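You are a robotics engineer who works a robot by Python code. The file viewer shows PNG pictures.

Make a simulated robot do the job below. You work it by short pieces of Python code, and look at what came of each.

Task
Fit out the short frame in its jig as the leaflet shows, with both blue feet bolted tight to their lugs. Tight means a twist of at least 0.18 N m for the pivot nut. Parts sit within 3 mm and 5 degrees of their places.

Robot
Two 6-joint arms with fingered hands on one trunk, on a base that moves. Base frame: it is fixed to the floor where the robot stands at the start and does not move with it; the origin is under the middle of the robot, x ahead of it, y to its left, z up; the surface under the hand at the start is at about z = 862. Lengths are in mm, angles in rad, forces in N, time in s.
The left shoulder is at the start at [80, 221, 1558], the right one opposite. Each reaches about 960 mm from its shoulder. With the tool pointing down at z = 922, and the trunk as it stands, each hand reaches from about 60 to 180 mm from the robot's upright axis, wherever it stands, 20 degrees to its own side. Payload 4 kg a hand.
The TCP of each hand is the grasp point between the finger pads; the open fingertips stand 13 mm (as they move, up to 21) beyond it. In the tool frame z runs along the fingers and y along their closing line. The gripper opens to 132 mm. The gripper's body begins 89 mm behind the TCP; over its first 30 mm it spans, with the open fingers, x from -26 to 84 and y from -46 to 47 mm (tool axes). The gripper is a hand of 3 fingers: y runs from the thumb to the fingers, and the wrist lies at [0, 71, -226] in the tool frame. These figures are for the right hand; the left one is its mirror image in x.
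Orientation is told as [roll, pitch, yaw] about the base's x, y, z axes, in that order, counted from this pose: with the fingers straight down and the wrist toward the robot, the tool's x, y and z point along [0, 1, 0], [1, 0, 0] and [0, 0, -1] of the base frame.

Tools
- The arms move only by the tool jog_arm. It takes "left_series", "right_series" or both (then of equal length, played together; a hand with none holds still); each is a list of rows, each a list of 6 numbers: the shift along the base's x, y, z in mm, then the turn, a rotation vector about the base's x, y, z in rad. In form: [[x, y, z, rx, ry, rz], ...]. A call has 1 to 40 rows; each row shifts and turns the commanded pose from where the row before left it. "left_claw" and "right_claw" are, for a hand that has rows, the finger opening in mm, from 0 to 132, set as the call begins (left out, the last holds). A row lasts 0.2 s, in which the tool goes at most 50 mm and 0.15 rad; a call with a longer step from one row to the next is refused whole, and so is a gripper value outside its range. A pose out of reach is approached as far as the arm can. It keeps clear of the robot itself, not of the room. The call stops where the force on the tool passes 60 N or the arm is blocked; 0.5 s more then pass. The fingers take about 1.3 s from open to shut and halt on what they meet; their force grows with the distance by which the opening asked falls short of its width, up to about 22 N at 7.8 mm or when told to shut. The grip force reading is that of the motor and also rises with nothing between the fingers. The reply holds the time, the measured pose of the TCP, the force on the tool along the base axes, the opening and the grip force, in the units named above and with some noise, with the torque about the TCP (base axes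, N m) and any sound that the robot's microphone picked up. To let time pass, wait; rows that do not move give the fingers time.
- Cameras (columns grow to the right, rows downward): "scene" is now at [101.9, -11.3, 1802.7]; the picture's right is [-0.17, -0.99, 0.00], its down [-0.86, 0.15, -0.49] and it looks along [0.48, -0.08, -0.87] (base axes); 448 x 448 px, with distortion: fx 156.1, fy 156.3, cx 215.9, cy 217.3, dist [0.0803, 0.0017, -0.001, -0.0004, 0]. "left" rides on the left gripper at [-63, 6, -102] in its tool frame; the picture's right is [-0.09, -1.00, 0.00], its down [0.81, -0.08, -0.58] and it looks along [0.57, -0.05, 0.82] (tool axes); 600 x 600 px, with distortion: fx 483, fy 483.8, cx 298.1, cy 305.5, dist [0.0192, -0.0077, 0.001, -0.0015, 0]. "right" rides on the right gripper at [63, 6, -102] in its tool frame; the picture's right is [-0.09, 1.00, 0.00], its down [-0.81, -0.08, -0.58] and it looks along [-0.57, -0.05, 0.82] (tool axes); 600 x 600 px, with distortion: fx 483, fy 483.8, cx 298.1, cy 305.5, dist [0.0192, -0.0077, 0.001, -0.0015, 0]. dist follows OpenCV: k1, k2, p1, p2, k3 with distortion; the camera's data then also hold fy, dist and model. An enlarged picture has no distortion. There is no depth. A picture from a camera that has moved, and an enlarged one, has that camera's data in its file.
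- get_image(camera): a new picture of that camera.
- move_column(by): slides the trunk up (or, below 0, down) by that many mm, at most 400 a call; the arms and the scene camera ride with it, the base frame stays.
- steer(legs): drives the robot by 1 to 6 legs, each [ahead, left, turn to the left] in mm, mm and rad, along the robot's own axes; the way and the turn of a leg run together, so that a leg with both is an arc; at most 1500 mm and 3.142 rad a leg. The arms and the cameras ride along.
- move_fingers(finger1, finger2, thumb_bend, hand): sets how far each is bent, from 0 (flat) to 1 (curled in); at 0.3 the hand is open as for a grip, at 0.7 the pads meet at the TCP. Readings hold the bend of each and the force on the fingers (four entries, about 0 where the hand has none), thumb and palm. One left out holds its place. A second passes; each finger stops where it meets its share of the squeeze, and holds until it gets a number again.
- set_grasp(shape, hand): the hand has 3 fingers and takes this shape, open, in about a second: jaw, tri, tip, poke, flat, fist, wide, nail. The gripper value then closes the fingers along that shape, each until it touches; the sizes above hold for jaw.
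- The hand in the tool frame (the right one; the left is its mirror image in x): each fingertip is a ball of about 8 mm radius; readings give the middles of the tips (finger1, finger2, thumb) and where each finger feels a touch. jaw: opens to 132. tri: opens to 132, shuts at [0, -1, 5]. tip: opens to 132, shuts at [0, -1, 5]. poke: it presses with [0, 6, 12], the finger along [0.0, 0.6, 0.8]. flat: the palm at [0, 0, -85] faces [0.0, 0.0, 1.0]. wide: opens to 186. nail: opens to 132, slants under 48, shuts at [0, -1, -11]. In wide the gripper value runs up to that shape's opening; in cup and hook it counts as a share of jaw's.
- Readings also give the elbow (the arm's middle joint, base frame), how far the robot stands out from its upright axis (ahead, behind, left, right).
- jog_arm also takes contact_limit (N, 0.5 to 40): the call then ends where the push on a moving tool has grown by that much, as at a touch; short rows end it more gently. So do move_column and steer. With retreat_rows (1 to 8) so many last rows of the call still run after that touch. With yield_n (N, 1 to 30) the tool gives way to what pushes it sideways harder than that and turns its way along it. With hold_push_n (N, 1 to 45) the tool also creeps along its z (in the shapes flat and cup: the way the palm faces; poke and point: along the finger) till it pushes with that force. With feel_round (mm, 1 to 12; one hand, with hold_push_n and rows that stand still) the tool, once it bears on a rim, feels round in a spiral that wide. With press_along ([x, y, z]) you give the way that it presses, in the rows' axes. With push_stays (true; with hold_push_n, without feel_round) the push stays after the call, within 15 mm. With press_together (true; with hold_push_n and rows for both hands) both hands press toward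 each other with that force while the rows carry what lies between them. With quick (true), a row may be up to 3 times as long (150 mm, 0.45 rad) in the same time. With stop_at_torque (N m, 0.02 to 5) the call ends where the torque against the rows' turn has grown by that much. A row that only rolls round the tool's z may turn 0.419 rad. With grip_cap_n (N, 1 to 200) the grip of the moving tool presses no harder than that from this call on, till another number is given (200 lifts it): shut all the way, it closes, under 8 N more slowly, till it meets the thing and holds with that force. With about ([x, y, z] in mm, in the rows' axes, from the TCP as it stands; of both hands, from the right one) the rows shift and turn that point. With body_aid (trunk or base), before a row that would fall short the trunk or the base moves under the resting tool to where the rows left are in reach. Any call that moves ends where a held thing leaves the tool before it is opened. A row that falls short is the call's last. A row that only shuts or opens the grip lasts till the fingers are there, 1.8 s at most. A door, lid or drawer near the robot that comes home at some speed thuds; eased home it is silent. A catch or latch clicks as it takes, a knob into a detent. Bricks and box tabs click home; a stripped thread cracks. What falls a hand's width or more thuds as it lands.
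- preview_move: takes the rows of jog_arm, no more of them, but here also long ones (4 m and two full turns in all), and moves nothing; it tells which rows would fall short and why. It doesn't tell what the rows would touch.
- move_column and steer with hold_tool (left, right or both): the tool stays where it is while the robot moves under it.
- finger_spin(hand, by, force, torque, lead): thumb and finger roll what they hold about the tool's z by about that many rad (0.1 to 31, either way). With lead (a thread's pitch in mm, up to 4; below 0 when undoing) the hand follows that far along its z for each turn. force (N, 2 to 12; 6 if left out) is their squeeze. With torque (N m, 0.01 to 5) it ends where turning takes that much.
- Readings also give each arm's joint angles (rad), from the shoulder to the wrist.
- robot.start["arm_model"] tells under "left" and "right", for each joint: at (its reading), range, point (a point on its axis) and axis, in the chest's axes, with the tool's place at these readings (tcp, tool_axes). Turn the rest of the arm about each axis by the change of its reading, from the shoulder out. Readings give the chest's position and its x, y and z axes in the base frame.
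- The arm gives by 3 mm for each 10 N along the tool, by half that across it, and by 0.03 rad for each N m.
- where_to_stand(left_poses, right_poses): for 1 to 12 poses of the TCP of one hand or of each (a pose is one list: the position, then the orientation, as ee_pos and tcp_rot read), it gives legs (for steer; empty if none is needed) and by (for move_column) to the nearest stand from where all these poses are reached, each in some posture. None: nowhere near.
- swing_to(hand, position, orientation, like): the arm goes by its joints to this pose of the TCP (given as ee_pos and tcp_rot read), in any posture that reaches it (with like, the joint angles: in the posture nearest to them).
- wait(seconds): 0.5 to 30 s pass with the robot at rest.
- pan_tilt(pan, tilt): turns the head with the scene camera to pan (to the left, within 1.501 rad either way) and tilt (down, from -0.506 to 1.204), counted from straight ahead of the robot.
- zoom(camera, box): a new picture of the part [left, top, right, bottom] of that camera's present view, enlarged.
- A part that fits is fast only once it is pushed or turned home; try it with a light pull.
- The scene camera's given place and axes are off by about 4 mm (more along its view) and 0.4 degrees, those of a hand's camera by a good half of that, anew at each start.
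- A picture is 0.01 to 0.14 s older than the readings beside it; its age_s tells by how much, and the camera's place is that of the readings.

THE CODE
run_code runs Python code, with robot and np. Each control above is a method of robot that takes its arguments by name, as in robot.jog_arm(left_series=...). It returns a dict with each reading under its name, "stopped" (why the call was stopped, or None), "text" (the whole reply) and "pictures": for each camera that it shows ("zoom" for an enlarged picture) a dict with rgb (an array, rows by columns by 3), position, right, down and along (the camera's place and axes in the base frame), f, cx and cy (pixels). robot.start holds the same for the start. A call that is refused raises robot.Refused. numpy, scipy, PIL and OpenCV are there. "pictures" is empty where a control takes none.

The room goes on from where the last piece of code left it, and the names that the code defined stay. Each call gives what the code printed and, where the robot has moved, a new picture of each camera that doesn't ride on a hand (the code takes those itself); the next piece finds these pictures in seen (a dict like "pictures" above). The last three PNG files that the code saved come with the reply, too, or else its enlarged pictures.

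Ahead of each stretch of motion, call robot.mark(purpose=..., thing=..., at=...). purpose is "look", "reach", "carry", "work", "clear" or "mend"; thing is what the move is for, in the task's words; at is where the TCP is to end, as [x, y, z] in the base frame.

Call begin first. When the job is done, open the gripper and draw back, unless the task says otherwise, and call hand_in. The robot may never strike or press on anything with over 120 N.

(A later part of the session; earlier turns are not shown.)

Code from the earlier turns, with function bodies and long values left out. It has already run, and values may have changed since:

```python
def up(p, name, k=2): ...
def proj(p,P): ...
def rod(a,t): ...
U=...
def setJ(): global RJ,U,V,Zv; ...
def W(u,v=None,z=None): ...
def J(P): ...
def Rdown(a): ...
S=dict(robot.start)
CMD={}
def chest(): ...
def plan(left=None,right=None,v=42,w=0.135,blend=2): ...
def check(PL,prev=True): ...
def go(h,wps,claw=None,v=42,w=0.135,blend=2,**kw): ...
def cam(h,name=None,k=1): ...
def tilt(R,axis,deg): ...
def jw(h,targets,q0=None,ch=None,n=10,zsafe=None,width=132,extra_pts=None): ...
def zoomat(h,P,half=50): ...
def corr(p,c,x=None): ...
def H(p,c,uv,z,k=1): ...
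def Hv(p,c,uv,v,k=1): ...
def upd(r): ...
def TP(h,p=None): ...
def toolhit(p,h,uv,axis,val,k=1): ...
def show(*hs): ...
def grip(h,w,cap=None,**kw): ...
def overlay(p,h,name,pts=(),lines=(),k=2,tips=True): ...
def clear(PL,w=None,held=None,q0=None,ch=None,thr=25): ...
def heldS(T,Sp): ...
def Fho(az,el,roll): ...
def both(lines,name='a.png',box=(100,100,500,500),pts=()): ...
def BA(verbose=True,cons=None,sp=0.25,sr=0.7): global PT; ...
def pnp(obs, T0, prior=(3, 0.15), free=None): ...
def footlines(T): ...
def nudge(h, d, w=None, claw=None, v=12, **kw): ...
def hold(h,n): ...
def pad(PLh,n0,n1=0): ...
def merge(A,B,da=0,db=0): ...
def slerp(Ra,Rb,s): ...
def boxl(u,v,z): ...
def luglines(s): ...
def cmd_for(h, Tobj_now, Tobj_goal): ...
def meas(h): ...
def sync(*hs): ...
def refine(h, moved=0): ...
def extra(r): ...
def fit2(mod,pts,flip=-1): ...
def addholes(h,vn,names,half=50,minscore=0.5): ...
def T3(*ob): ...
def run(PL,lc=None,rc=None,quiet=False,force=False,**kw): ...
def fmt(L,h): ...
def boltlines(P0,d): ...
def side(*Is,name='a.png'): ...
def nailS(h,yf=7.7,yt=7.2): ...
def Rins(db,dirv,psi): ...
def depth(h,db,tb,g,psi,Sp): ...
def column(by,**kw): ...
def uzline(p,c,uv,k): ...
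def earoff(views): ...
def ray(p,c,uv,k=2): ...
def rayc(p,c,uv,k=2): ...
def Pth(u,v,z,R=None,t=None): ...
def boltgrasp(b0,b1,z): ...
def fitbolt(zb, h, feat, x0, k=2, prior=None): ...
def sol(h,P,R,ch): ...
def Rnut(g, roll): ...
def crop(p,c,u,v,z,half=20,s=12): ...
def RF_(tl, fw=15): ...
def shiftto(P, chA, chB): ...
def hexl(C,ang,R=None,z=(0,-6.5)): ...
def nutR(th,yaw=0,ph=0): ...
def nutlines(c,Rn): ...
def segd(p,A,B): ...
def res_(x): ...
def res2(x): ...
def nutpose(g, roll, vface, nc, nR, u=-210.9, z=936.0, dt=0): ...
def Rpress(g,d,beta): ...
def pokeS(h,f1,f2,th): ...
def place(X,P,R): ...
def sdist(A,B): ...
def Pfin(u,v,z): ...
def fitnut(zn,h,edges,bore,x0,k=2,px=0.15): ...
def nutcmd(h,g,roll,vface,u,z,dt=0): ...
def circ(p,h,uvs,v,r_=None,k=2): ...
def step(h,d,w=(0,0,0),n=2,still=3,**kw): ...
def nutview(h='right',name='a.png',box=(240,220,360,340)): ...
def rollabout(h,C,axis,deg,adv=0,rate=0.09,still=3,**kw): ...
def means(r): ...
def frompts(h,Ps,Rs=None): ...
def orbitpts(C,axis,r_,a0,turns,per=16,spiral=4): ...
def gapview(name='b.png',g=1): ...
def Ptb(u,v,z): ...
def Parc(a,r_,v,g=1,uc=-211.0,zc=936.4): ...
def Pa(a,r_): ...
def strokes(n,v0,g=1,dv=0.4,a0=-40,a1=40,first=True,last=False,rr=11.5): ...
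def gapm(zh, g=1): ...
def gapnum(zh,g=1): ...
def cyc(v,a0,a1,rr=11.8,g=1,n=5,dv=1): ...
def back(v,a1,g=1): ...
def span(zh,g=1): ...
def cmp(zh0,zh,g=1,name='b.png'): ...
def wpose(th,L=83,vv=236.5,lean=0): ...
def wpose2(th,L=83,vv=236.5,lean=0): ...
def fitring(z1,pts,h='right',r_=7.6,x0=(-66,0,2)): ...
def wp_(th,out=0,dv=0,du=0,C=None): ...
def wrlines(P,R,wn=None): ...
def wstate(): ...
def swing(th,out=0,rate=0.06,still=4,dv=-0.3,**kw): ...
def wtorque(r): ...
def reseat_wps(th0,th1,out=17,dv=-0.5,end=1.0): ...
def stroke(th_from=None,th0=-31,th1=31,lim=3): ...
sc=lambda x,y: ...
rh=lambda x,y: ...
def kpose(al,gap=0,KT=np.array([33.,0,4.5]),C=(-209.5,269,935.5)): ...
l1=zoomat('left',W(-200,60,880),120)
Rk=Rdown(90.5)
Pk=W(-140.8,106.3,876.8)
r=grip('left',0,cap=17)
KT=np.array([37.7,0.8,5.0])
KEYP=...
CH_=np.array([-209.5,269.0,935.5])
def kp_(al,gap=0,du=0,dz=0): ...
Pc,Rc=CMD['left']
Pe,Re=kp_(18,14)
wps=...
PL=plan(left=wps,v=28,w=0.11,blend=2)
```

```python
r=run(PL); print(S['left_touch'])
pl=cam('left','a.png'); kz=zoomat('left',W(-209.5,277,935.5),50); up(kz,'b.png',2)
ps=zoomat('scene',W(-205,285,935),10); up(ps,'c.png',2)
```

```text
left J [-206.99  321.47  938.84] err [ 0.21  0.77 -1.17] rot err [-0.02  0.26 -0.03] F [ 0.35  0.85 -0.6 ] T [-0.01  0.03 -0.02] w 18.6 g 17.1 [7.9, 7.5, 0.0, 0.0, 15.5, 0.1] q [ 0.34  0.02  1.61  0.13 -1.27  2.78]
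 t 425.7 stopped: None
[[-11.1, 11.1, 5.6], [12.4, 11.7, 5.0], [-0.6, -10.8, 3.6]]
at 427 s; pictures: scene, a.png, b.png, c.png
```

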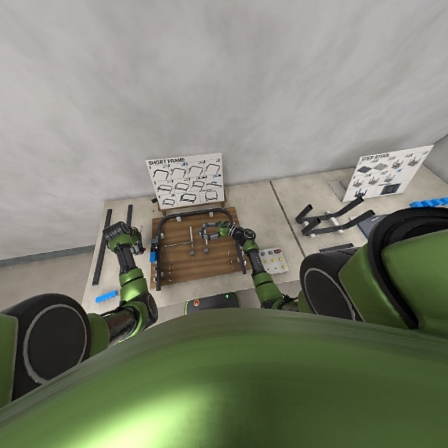

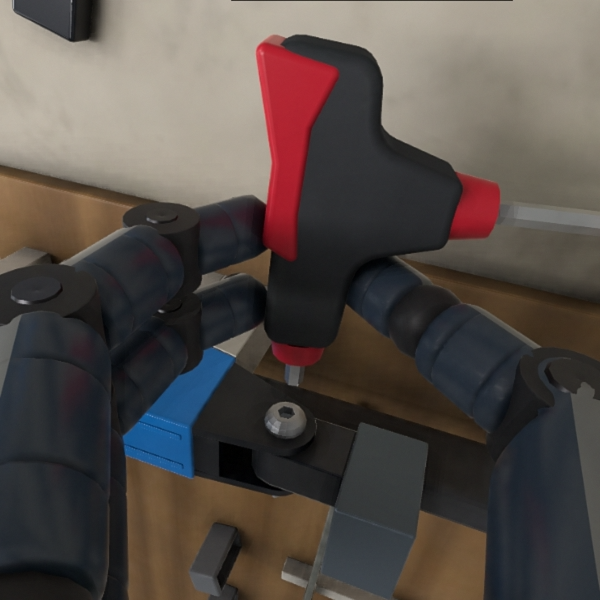

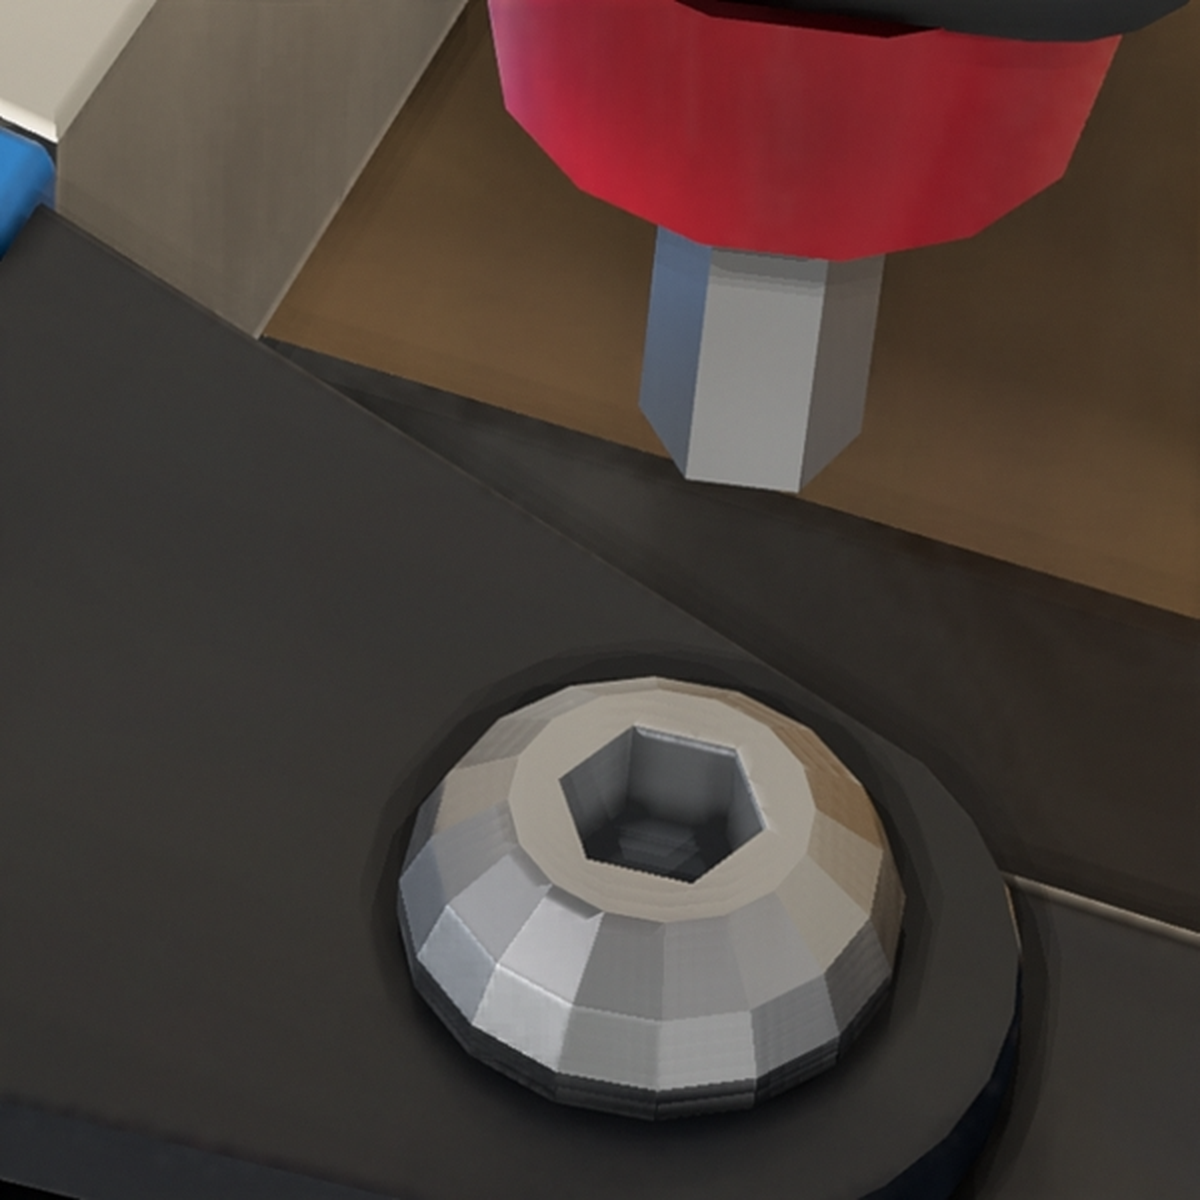

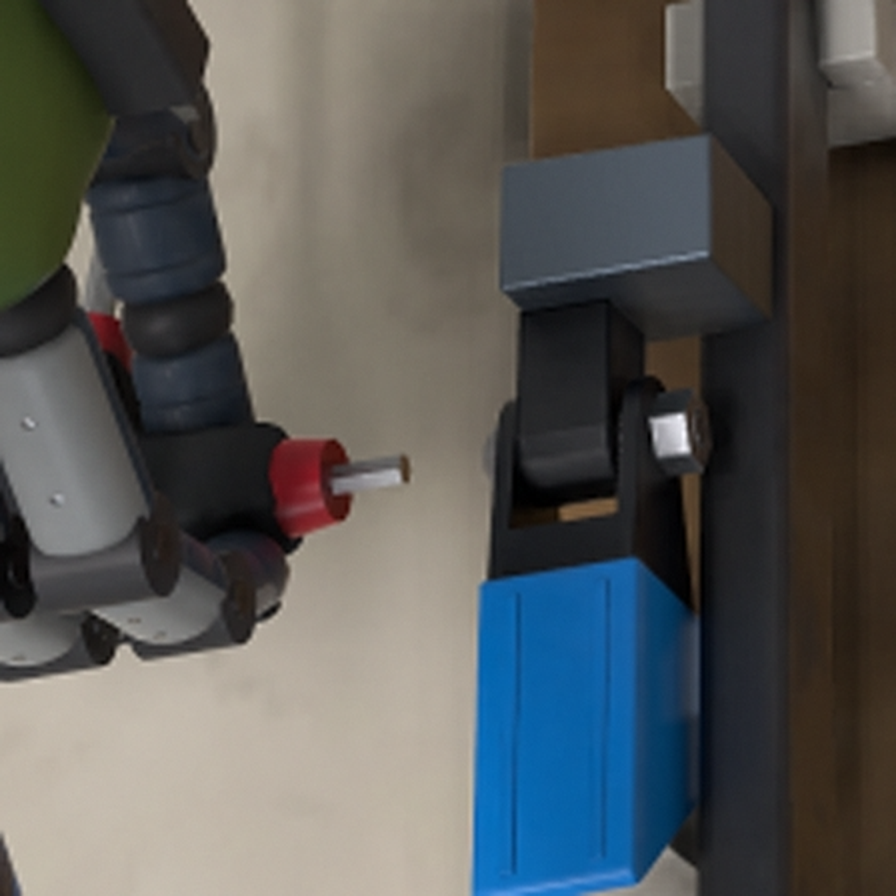

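```python
P,R=TP('left',kz)
sk=[(636,726),(735,748),(765,829),(692,883),(587,859),(559,778)]; tp4=[(640,407),(686,480),(799,492),(861,431)]
def hexinfo(p,h,pts,v,k=2,idx=None):
    X=np.array([Hv(p,h,c,v,k) for c in pts]); 
    if len(pts)==6: c0=X.mean(0)
    else: c0=(X[0]+X[3])/2
    d=X-c0; a=np.degrees(np.arctan2(d[:,0],d[:,2])); m=np.degrees(np.angle(np.exp(6j*np.radians(a)).mean()))/6
    return c0,np.hypot(d[:,0],d[:,2]).mean(),m%60
for vv in(268,269,270,271): print('socket',hexinfo(kz,'left',sk,vv))
for vv in(282,283,284,285): print('tip',hexinfo(kz,'left',tp4,vv))
X,e=T3((kz,'left',(750.5,419),2),(ps,'scene',(404,469),2)); print('tip tri',X,e,R.T@(W(X)-P))
overlay(ps,'scene','a.png',pts=[W(hexinfo(kz,'left',sk,vv)[0]) for vv in(268,271)]+[W(-209.3,233,935.4)],lines=luglines(1),k=2)
overlay(pl,'left','b.png',lines=luglines(1),k=2,tips=False)
print('stub dir',[toolhit(kz,'left',c,2,2.8,2).round(2) for c in[(742.5,486),(770,257)]])
```

```text
socket (array([-210.27,  268.  ,  933.61]), np.float64(2.9181248167209843), np.float64(35.379637575043134))
socket (array([-210.03,  269.  ,  934.5 ]), np.float64(2.8937214696173474), np.float64(35.379637575042636))
socket (array([-209.79,  270.  ,  935.39]), np.float64(2.869318122513697), np.float64(35.37963757504302))
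socket (array([-209.55,  271.  ,  936.27]), np.float64(2.8449147754100657), np.float64(35.37963757504261))
tip (array([-209.27,  282.  ,  932.67]), np.float64(2.8862515676386833), np.float64(44.778316460985444))
tip (array([-209.01,  283.  ,  933.68]), np.float64(2.8589141713940656), np.float64(44.77831646098411))
tip (array([-208.75,  284.  ,  934.69]), np.float64(2.8315767751493963), np.float64(44.77831646098401))
tip (array([-208.49,  285.  ,  935.71]), np.float64(2.8042393789046987), np.float64(44.77831646098437))
tip tri [-208.39  283.67  934.63] [0.45, 0.45] [37.71  0.22  4.48]
stub dir [array([38.05,  0.71,  2.8 ]), array([30.23,  0.68,  2.8 ])]
at 427 s; pictures: a.png, b.png
```

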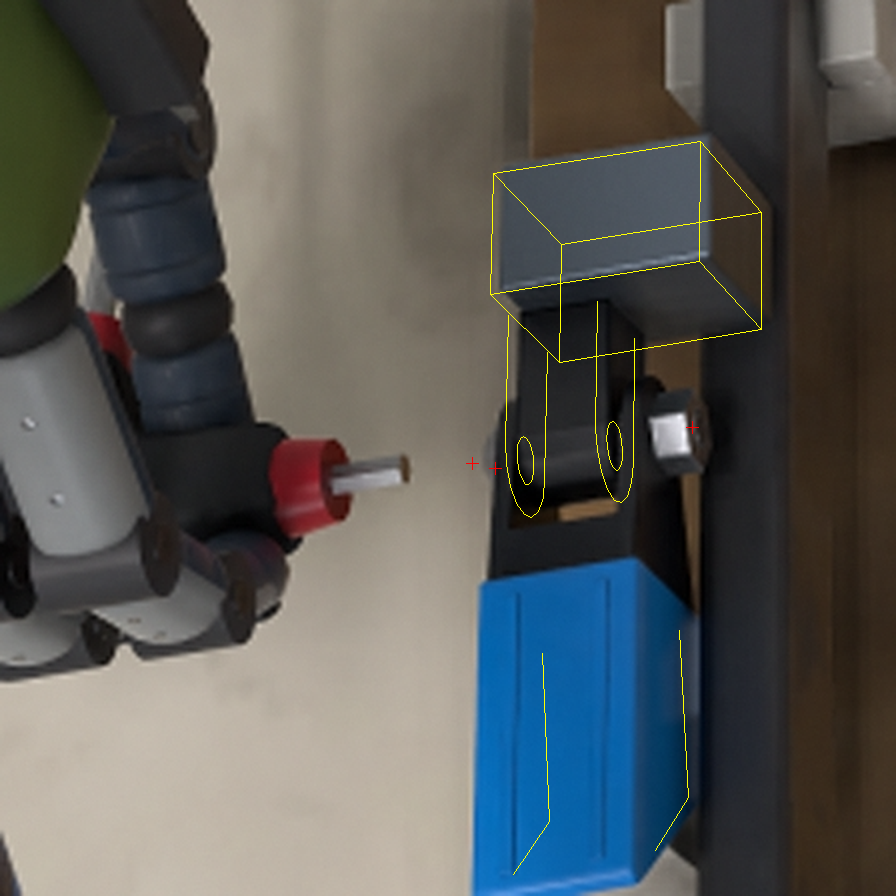

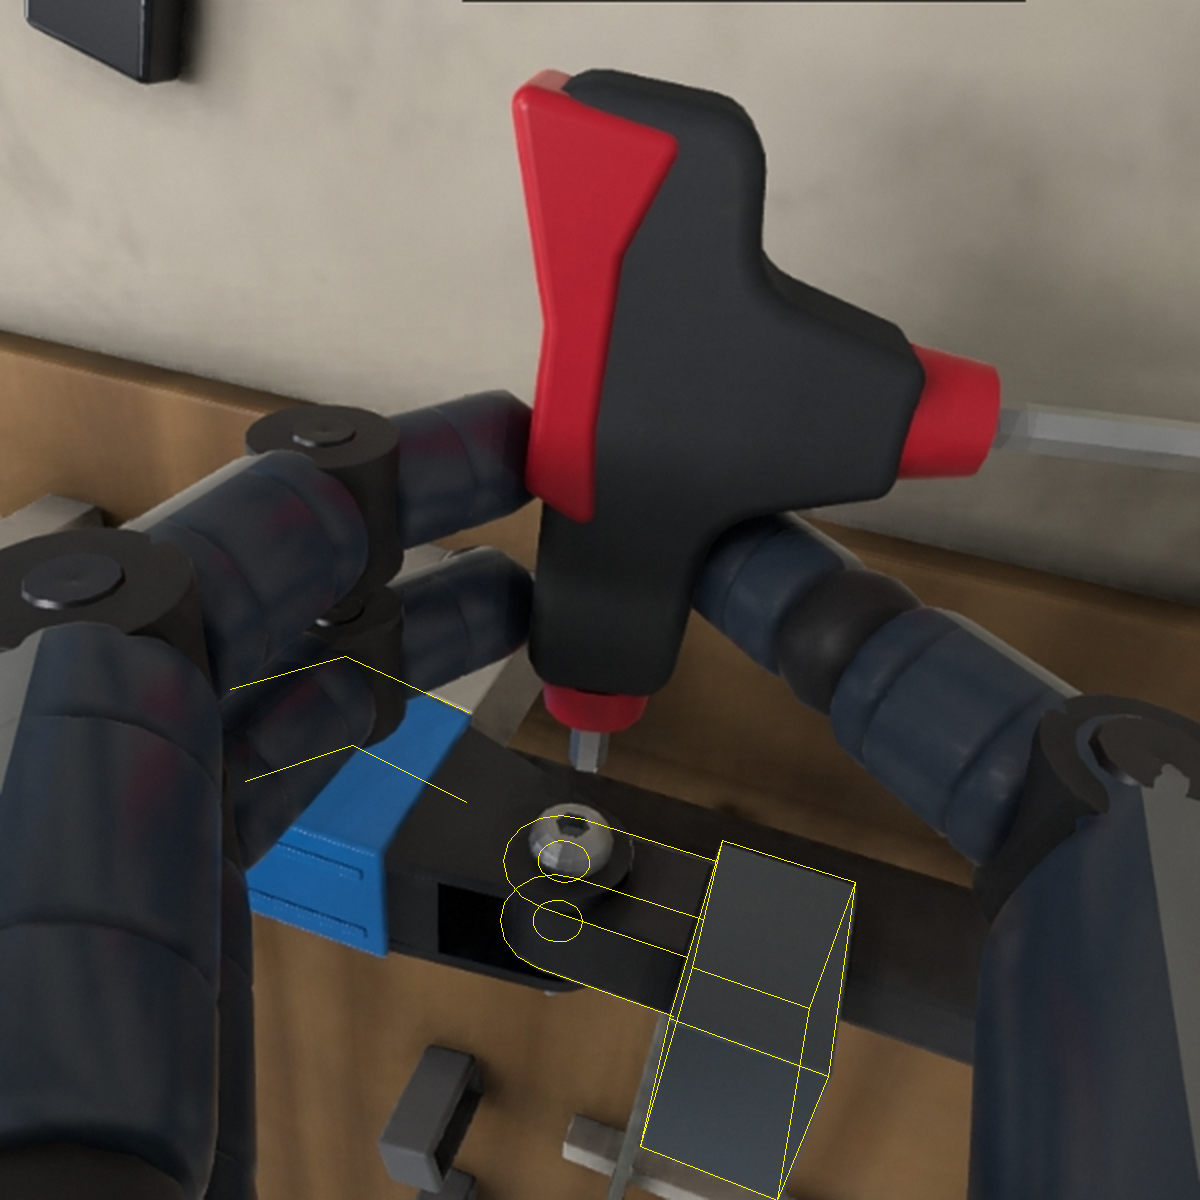

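```python
KT=R.T@(W(-208.8,283.7,934.4)-P); print(KT)
CH_=np.array([-209.9,269.5,934.95]); KAL=[8.6]
Pc,Rc=CMD['left']; Pm,Rm=TP('left',kz)
def kmove(d_jig,dal=0):
    # shift the stub tip by d (jig) and roll about the bolt axis
    Pc,Rc=CMD['left']; Q=rod(V,np.radians(dal)); T=Pc+Rc@KT; Rn=Q@Rc; return (T+RJ@np.array(d_jig,float)-Rn@KT,Rn)
robot.mark(purpose='work',thing='hex key in left bolt head',at=kp_(8.6,-2.5)[0].tolist())
r=go('left',[kmove((-1.1,-12,0.55),-9.4)],v=5,w=0.06,blend=1)
kz=zoomat('left',W(-209.9,271,935),50); up(kz,'b.png',2)
ps=zoomat('scene',W(-209,272,935),5); up(ps,'c.png',2)
```

```text
[37.67  0.54  4.83]
left J [-210.1   308.58  940.56] err [-1.05 -0.51  0.37] rot err [ 0.18 -0.03 -0.06] F [-1.13  0.5  -0.9 ] T [ 0.02  0.04 -0.01] w 18.6 g 16.8 [7.9, 7.5, 0.0, 0.1, 15.4, 0.0] q [ 0.35 -0.1   1.73  0.2  -1.12  2.75]
 t 427.8 stopped: None
at 429 s; pictures: scene, b.png, c.png
```

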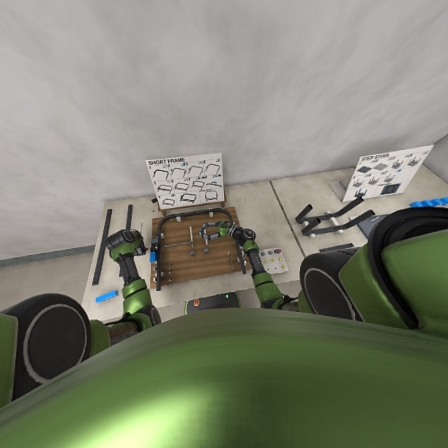

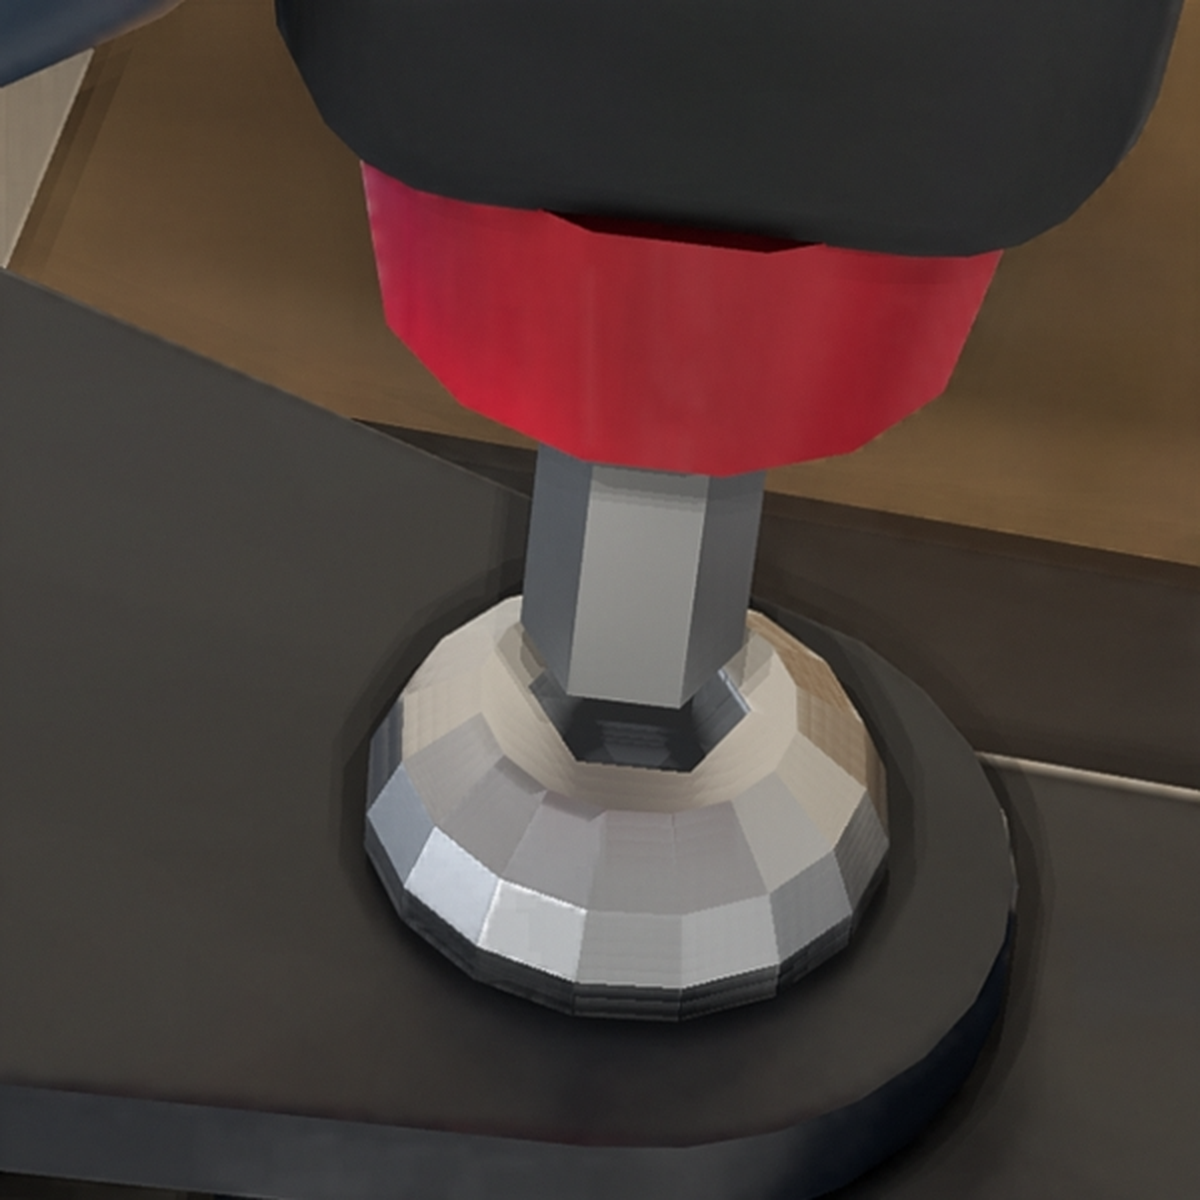

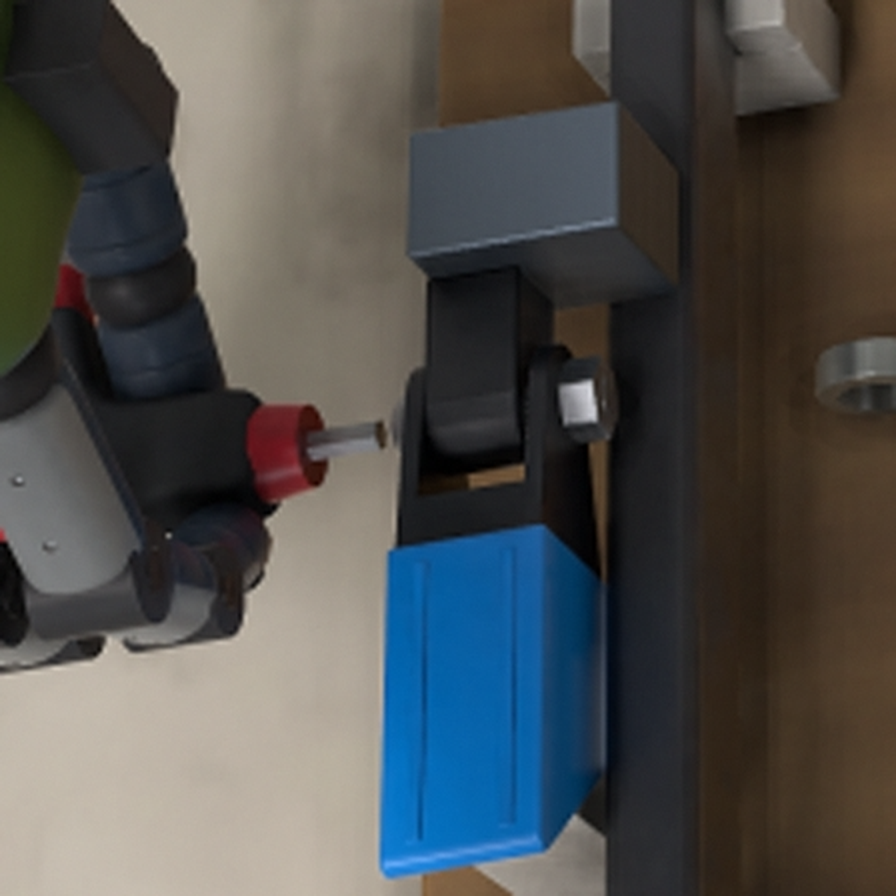

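```python
r=go('left',[kmove((0.42,-1.2,0.1)),kmove((0.42,-6.5,0.1))],v=1.5,blend=0,contact_limit=3)
P,R=TP('left'); print('tip',J(P+R@KT))
kz=zoomat('left',W(-209.9,271,935),50); up(kz,'b.png',2)
```

```text
left J [-209.38  307.55  939.22] err [ 0.24  0.77 -0.99] rot err [-0.03  0.01 -0.03] F [-0.04  0.92 -1.2 ] T [ 0.01 -0.01  0.02] w 18.6 g 16.8 [7.9, 7.7, 0.0, 0.0, 15.5, 0.1] q [ 0.34 -0.1   1.73  0.19 -1.12  2.76]
 t 432.1 stopped: stopped in row 5 (left hand): the force on the tool changed by as much as was asked; the commanded pose now lies on the row's line, as far along as the tool got
   > stopped in row 5 (left hand): the force on the tool changed by as much as was asked; the commanded pose now lies on the row's line, as far along as the tool got
tip [-210.72  269.9   934.41]
at 432 s; pictures: scene, b.png
```

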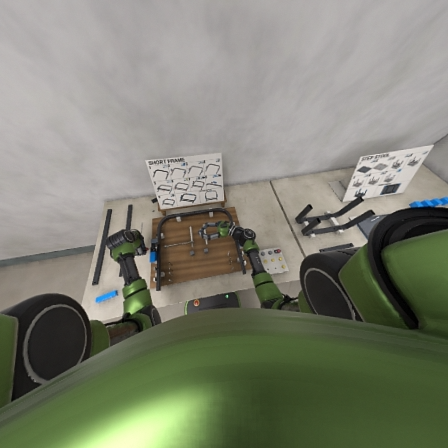

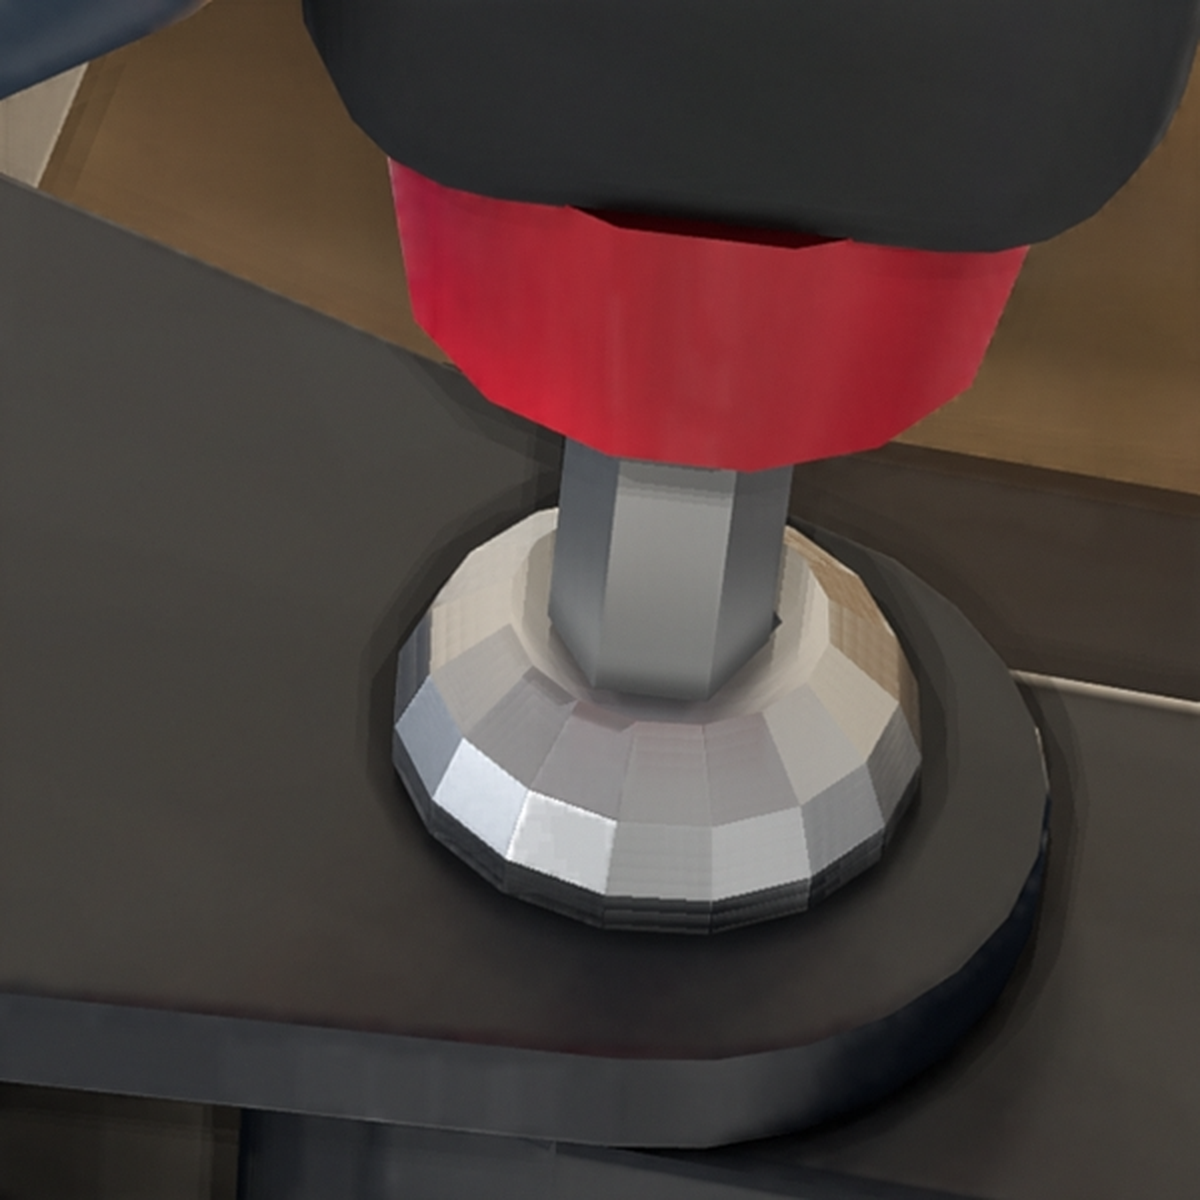

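```python
r=go('left',[kmove((0.1,0.6,-0.3)),kmove((0.16,0.3,-0.65)),kmove((0.16,-4.5,-0.65))],v=1.0,blend=0,contact_limit=4)
P,R=TP('left'); print('tip',J(P+R@KT))
kz=zoomat('left',W(-209.9,271,935),50); up(kz,'b.png',2)
```

```text
left J [-208.93  307.47  938.73] err [ 0.22  0.77 -0.99] rot err [-0.03  0.   -0.02] F [ 0.29  2.79 -0.2 ] T [0.01 0.02 0.03] w 18.6 g 16.9 [8.0, 7.5, 0.0, 0.0, 15.7, 0.1] q [ 0.34 -0.1   1.73  0.19 -1.11  2.77]
 t 435.9 stopped: stopped in row 6 (left hand): the force on the tool changed by as much as was asked; the commanded pose now lies on the row's line, as far along as the tool got
   > stopped in row 6 (left hand): the force on the tool changed by as much as was asked; the commanded pose now lies on the row's line, as far along as the tool got
tip [-210.26  269.81  933.92]
at 436 s; pictures: scene, b.png
```

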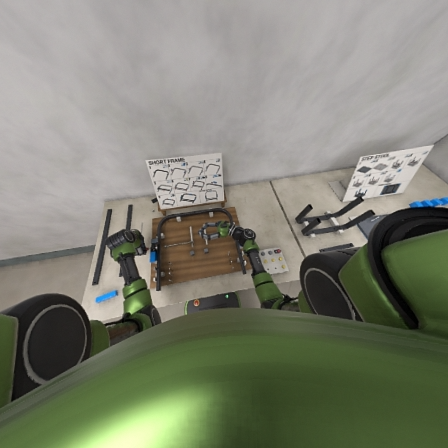

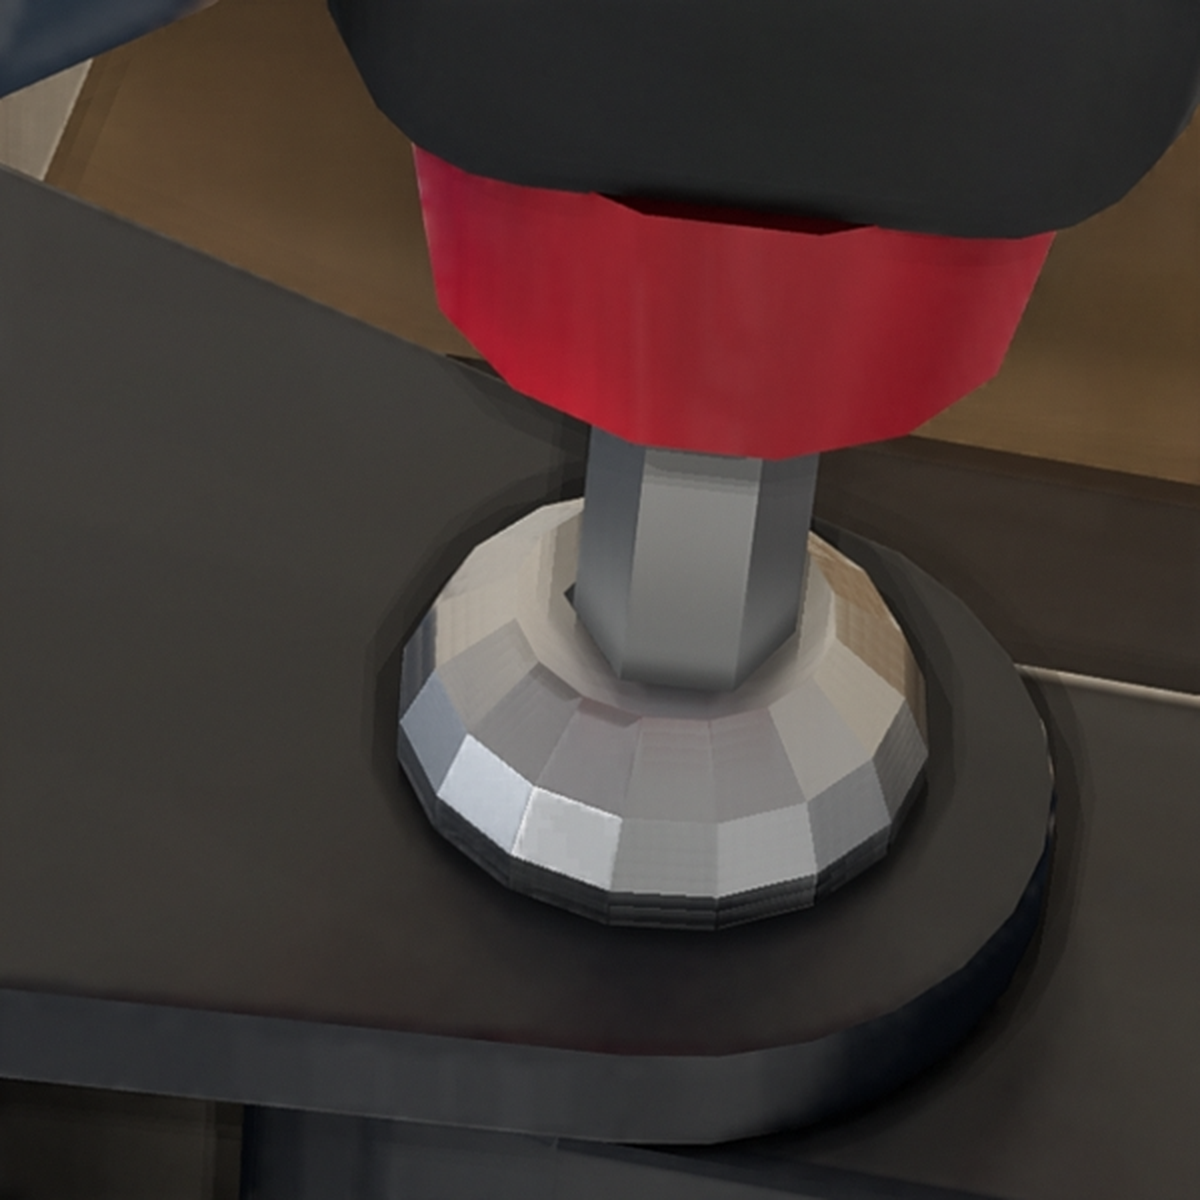

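```python
r=upd(robot.jog_arm(left_series=[[0]*6]*3,hold_push_n=6,feel_round=1.5,press_along=(-V).tolist())); sync('left'); show('left'); print(r['text'][-900:])
P,R=TP('left'); print('tip',J(P+R@KT),S['left_touch'])
kz=zoomat('left',W(-209.9,271,935),50); up(kz,'b.png',2)
```

```text
left J [-210.01  302.49  939.56] err [ 0.06 -0.72  0.23] rot err [-0.03  0.02 -0.03] F [ 0.41  1.15 -1.  ] T [-0.    0.03  0.02] w 19.8 g 17.1 [8.0, 7.9, 0.0, 0.0, 15.9, 0.0] q [ 0.34 -0.1   1.73  0.2  -1.12  2.77]
 t 454.9 stopped: None
 1078.3]
right_tcp_rot: [-1.574, -0.001, -2.973]
right_contact_force: [0.1, -0.6, -0.3]
right_mean force: [0.02, -0.02, -0.1]
right_torque: [-0.02, -0.02, -0.01]
right_width: 0.0
right_finger_force: 12.5
right_shape: jaw
right_bend: [0.72, 0.72, 0.7]
right_finger forces: [0.0, 0.0, 0.1, 0.0, 0.0, 0.0]
right_fingertips: [[12.0, 2.8, 3.5], [-11.3, 3.5, 3.9], [0.8, -3.5, 2.5]]
right_joint angles: [0.003, -0.229, 0.0, 1.56, -1.37, 0.897, -0.307]
right_elbow: [317.5, -474.0, 1195.5]
left joints allow a turn about the tool's z of: [1.571, -0.175]
the left tool went since the first touch: [-0.1, -3.1, -0.6]
trunk travel left (down, up): [-822.0, 18.0]
robot x, y, heading: [245.7, -260.8, 0.174]
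stands out: [509.0, 290.0, 423.0, 292.0]
chest position: [249.2, -263.7, 1569.5]
chest axes: [[0.9851, 0.1718, -0.0014], [-0.1718, 0.9851, -0.0003], [0.0013, 0.0006, 1.0]]
head pan, tilt: [-0.171, 1.061]
tip [-211.33  264.79  935.13] [[-11.8, 9.8, 3.3], [11.8, 10.9, 3.4], [-0.3, -12.2, 3.5]]
at 455 s; pictures: scene, b.png
```

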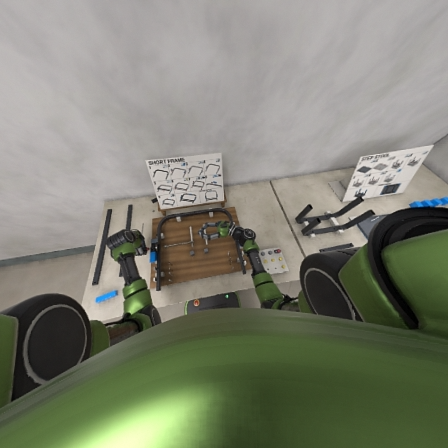

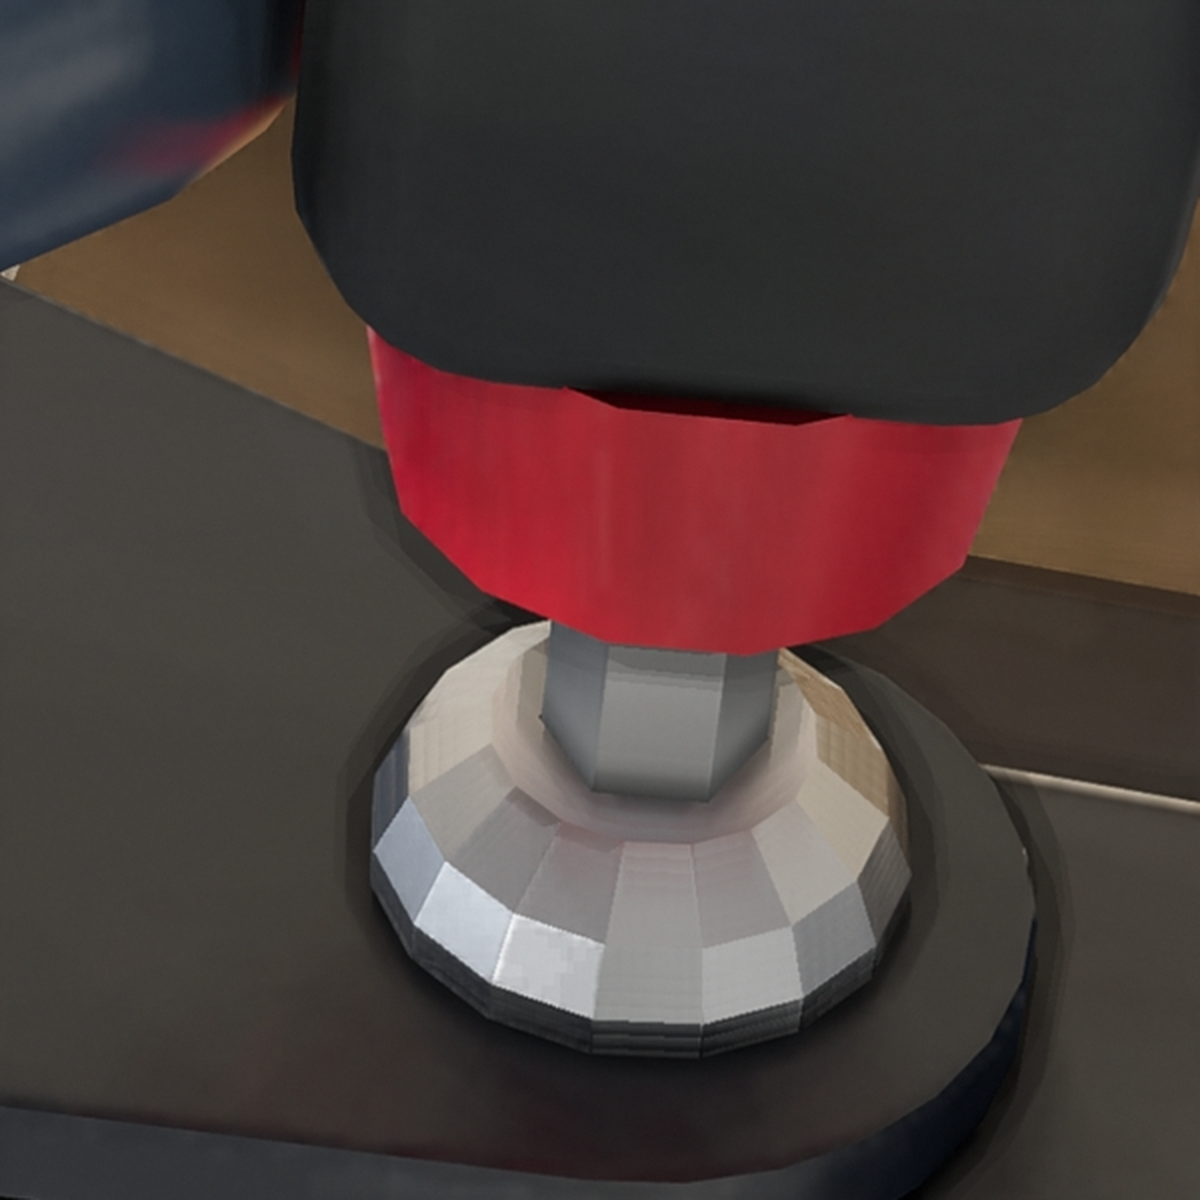

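```python
pl=cam('left'); P,R=TP('left',pl)
ks=zoomat('left',P+R@np.array([-22,-60,5.]),70); up(ks,'a.png',1)
ps=zoomat('scene',W(-60,325,900),18); up(ps,'b.png',2)
uv=proj(corr(ps,'scene'),P+R@np.array([-30,-190,5.]))*2; print(uv)
up(pl,'c.png',1)
```

```text
[354.8  313.23]
at 457 s; pictures: a.png, b.png, c.png
```

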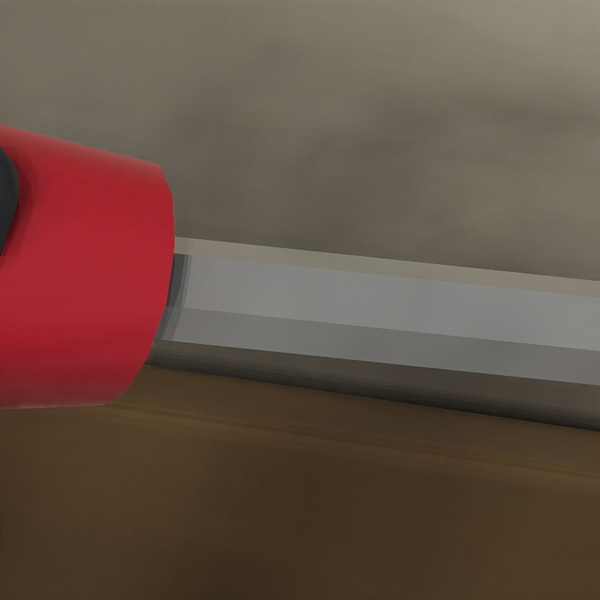

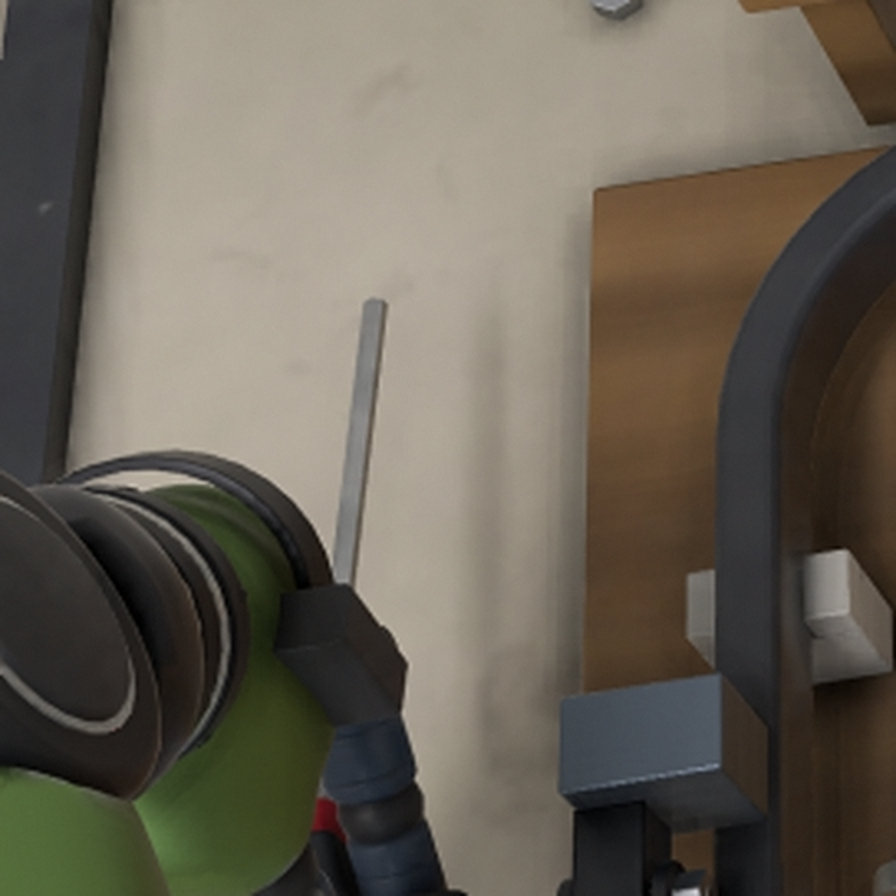

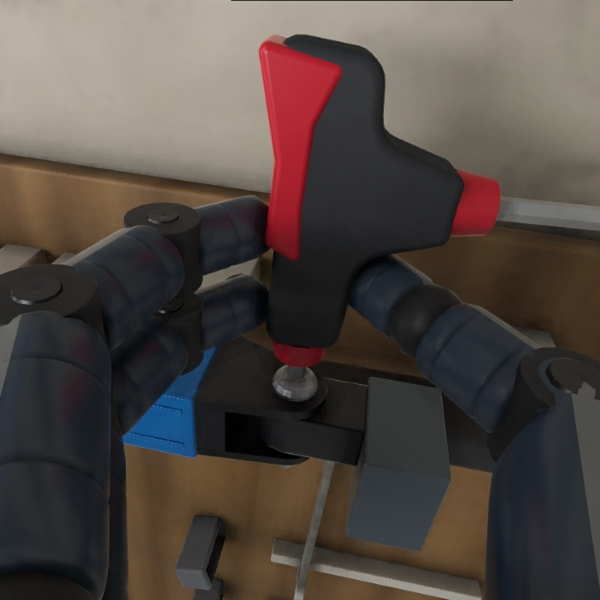

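```python
for vv in(322,326,330,334): print(Hv(ps,'scene',(376,300),vv,2))
s2=zoomat('scene',W(-200,120,880),19); up(s2,'a.png',2)
print('ring',H(s2,'scene',(110,463),873.4,2),'head',H(s2,'scene',(706,362),888,2))
print('top edge',H(s2,'scene',(142,451),881,2),H(s2,'scene',(650,362),894,2))
print('rail end',H(s2,'scene',(720,460),873.5,2),H(s2,'scene',(755,456),873.5,2))
print('LH view', H(l1,'left',(0,280),889),H(l1,'left',(362,346),893.5))
c2=chest()
for vg in(105,120): print(sol('right',W(-208,vg,877),Rdown(180),c2))
```

```text
[-27.51 322.   918.11]
[-21.74 326.   908.26]
[-15.98 330.   898.4 ]
[-10.21 334.   888.54]
ring [-190.67  200.88  873.4 ] head [-195.15   43.16  888.  ]
top edge [-191.73  190.66  881.  ] [-194.98   56.95  894.  ]
rail end [-217.17   43.54  873.5 ] [-217.66   34.38  873.5 ]
LH view [-192.2   109.99  889.  ] [-195.78   56.24  893.5 ]
[[-0.88, 0.27, 1.06, 2.49, 0.95, 1.16, 'm0.37'], [-0.88, 0.27, 1.06, -0.65, -0.95, -1.98, 'm0.99']]
[[-0.9, 0.31, 1.0, 2.48, 0.95, 1.19, 'm0.39'], [-0.9, 0.31, 1.0, -0.66, -0.95, -1.95, 'm0.97']]
at 459 s; pictures: a.png
```

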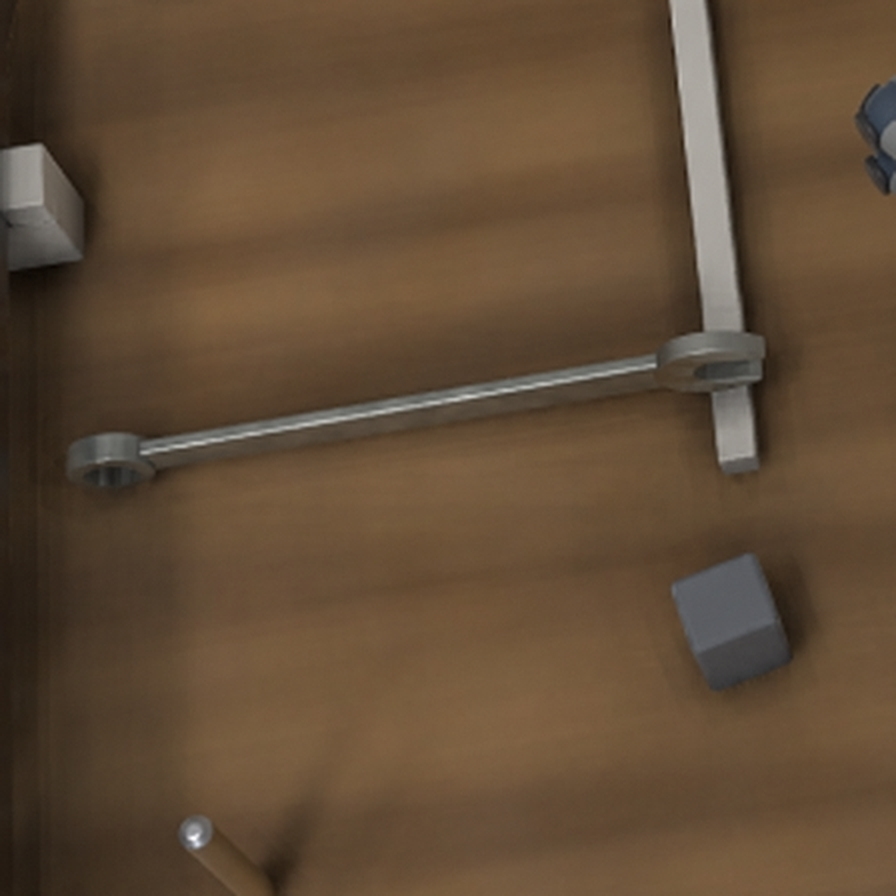

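```python
Rw2=tilt(tilt(Rdown(178.5),V,5.4),U,-3.5); BC=np.array([0,0,4.45])
def wg(u,v,z,R=None):
    R=Rw2 if R is None else R; return (W(u,v,z)-R@BC,R)
robot.mark(purpose='mend',thing='wrench',at=wg(-210,112,872)[0].tolist())
sync('right')
wr=jw('right',[(*wg(-197,112,935),[-0.88,0.2,1.3,-0.65,-1.1,-1.98])],n=12,width=20,zsafe=960)+[wg(-197,112,902)]
PR=plan(right=wr,v=38,w=0.12,blend=2)
Pc,Rc=CMD['left']; Pm,Rm=TP('left'); KT=np.array([36.2,-0.2,4.6])
PLl=rollabout('left',Pc+Rc@KT,V,17.0,adv=-0.6,rate=0.02,still=0)
PL=merge(PR,PLl); check(PL); clear(PL,w={'left':20,'right':20})
```

```text
right 20 rows; end q [-0.86  0.37  1.02 -0.56 -1.09 -2.09] min margin 0.86@17 max err 0.000 dq 0.36
left 20 rows; end q [ 0.28  0.09  1.51  0.07 -1.37  2.86] min margin 0.14@14 max err 0.000 dq 0.03
right hand would fall short: row 8, 9, 10, 11, 12, 13, 14, 15, 16, 17, 18, 20 (row 8: the arm can't take that pose from this posture; short by 15.0 mm and 0.087 rad; another posture of the arm reaches the last pose; with body_aid the robot looks for a place from which the rows are in reach)
left fingertips at the last pose, as now bent (base frame): [[608.0, 149.0, 941.0], [612.0, 125.0, 942.0], [640.0, 142.0, 928.0]]
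right fingertips at the last pose, as now bent (base frame): [[670.0, -58.0, 903.0], [666.0, -34.0, 902.0], [674.0, -45.0, 903.0]]
left near: {'lugL': (20, 15), 'footL': (15, 0), 'earL': (16, 15), 'restL': (23, 0)}
right near: {'tools': (-8, 20)}
arm-arm min 36 at row 19 of 20
at 459 s; pictures: scene
```

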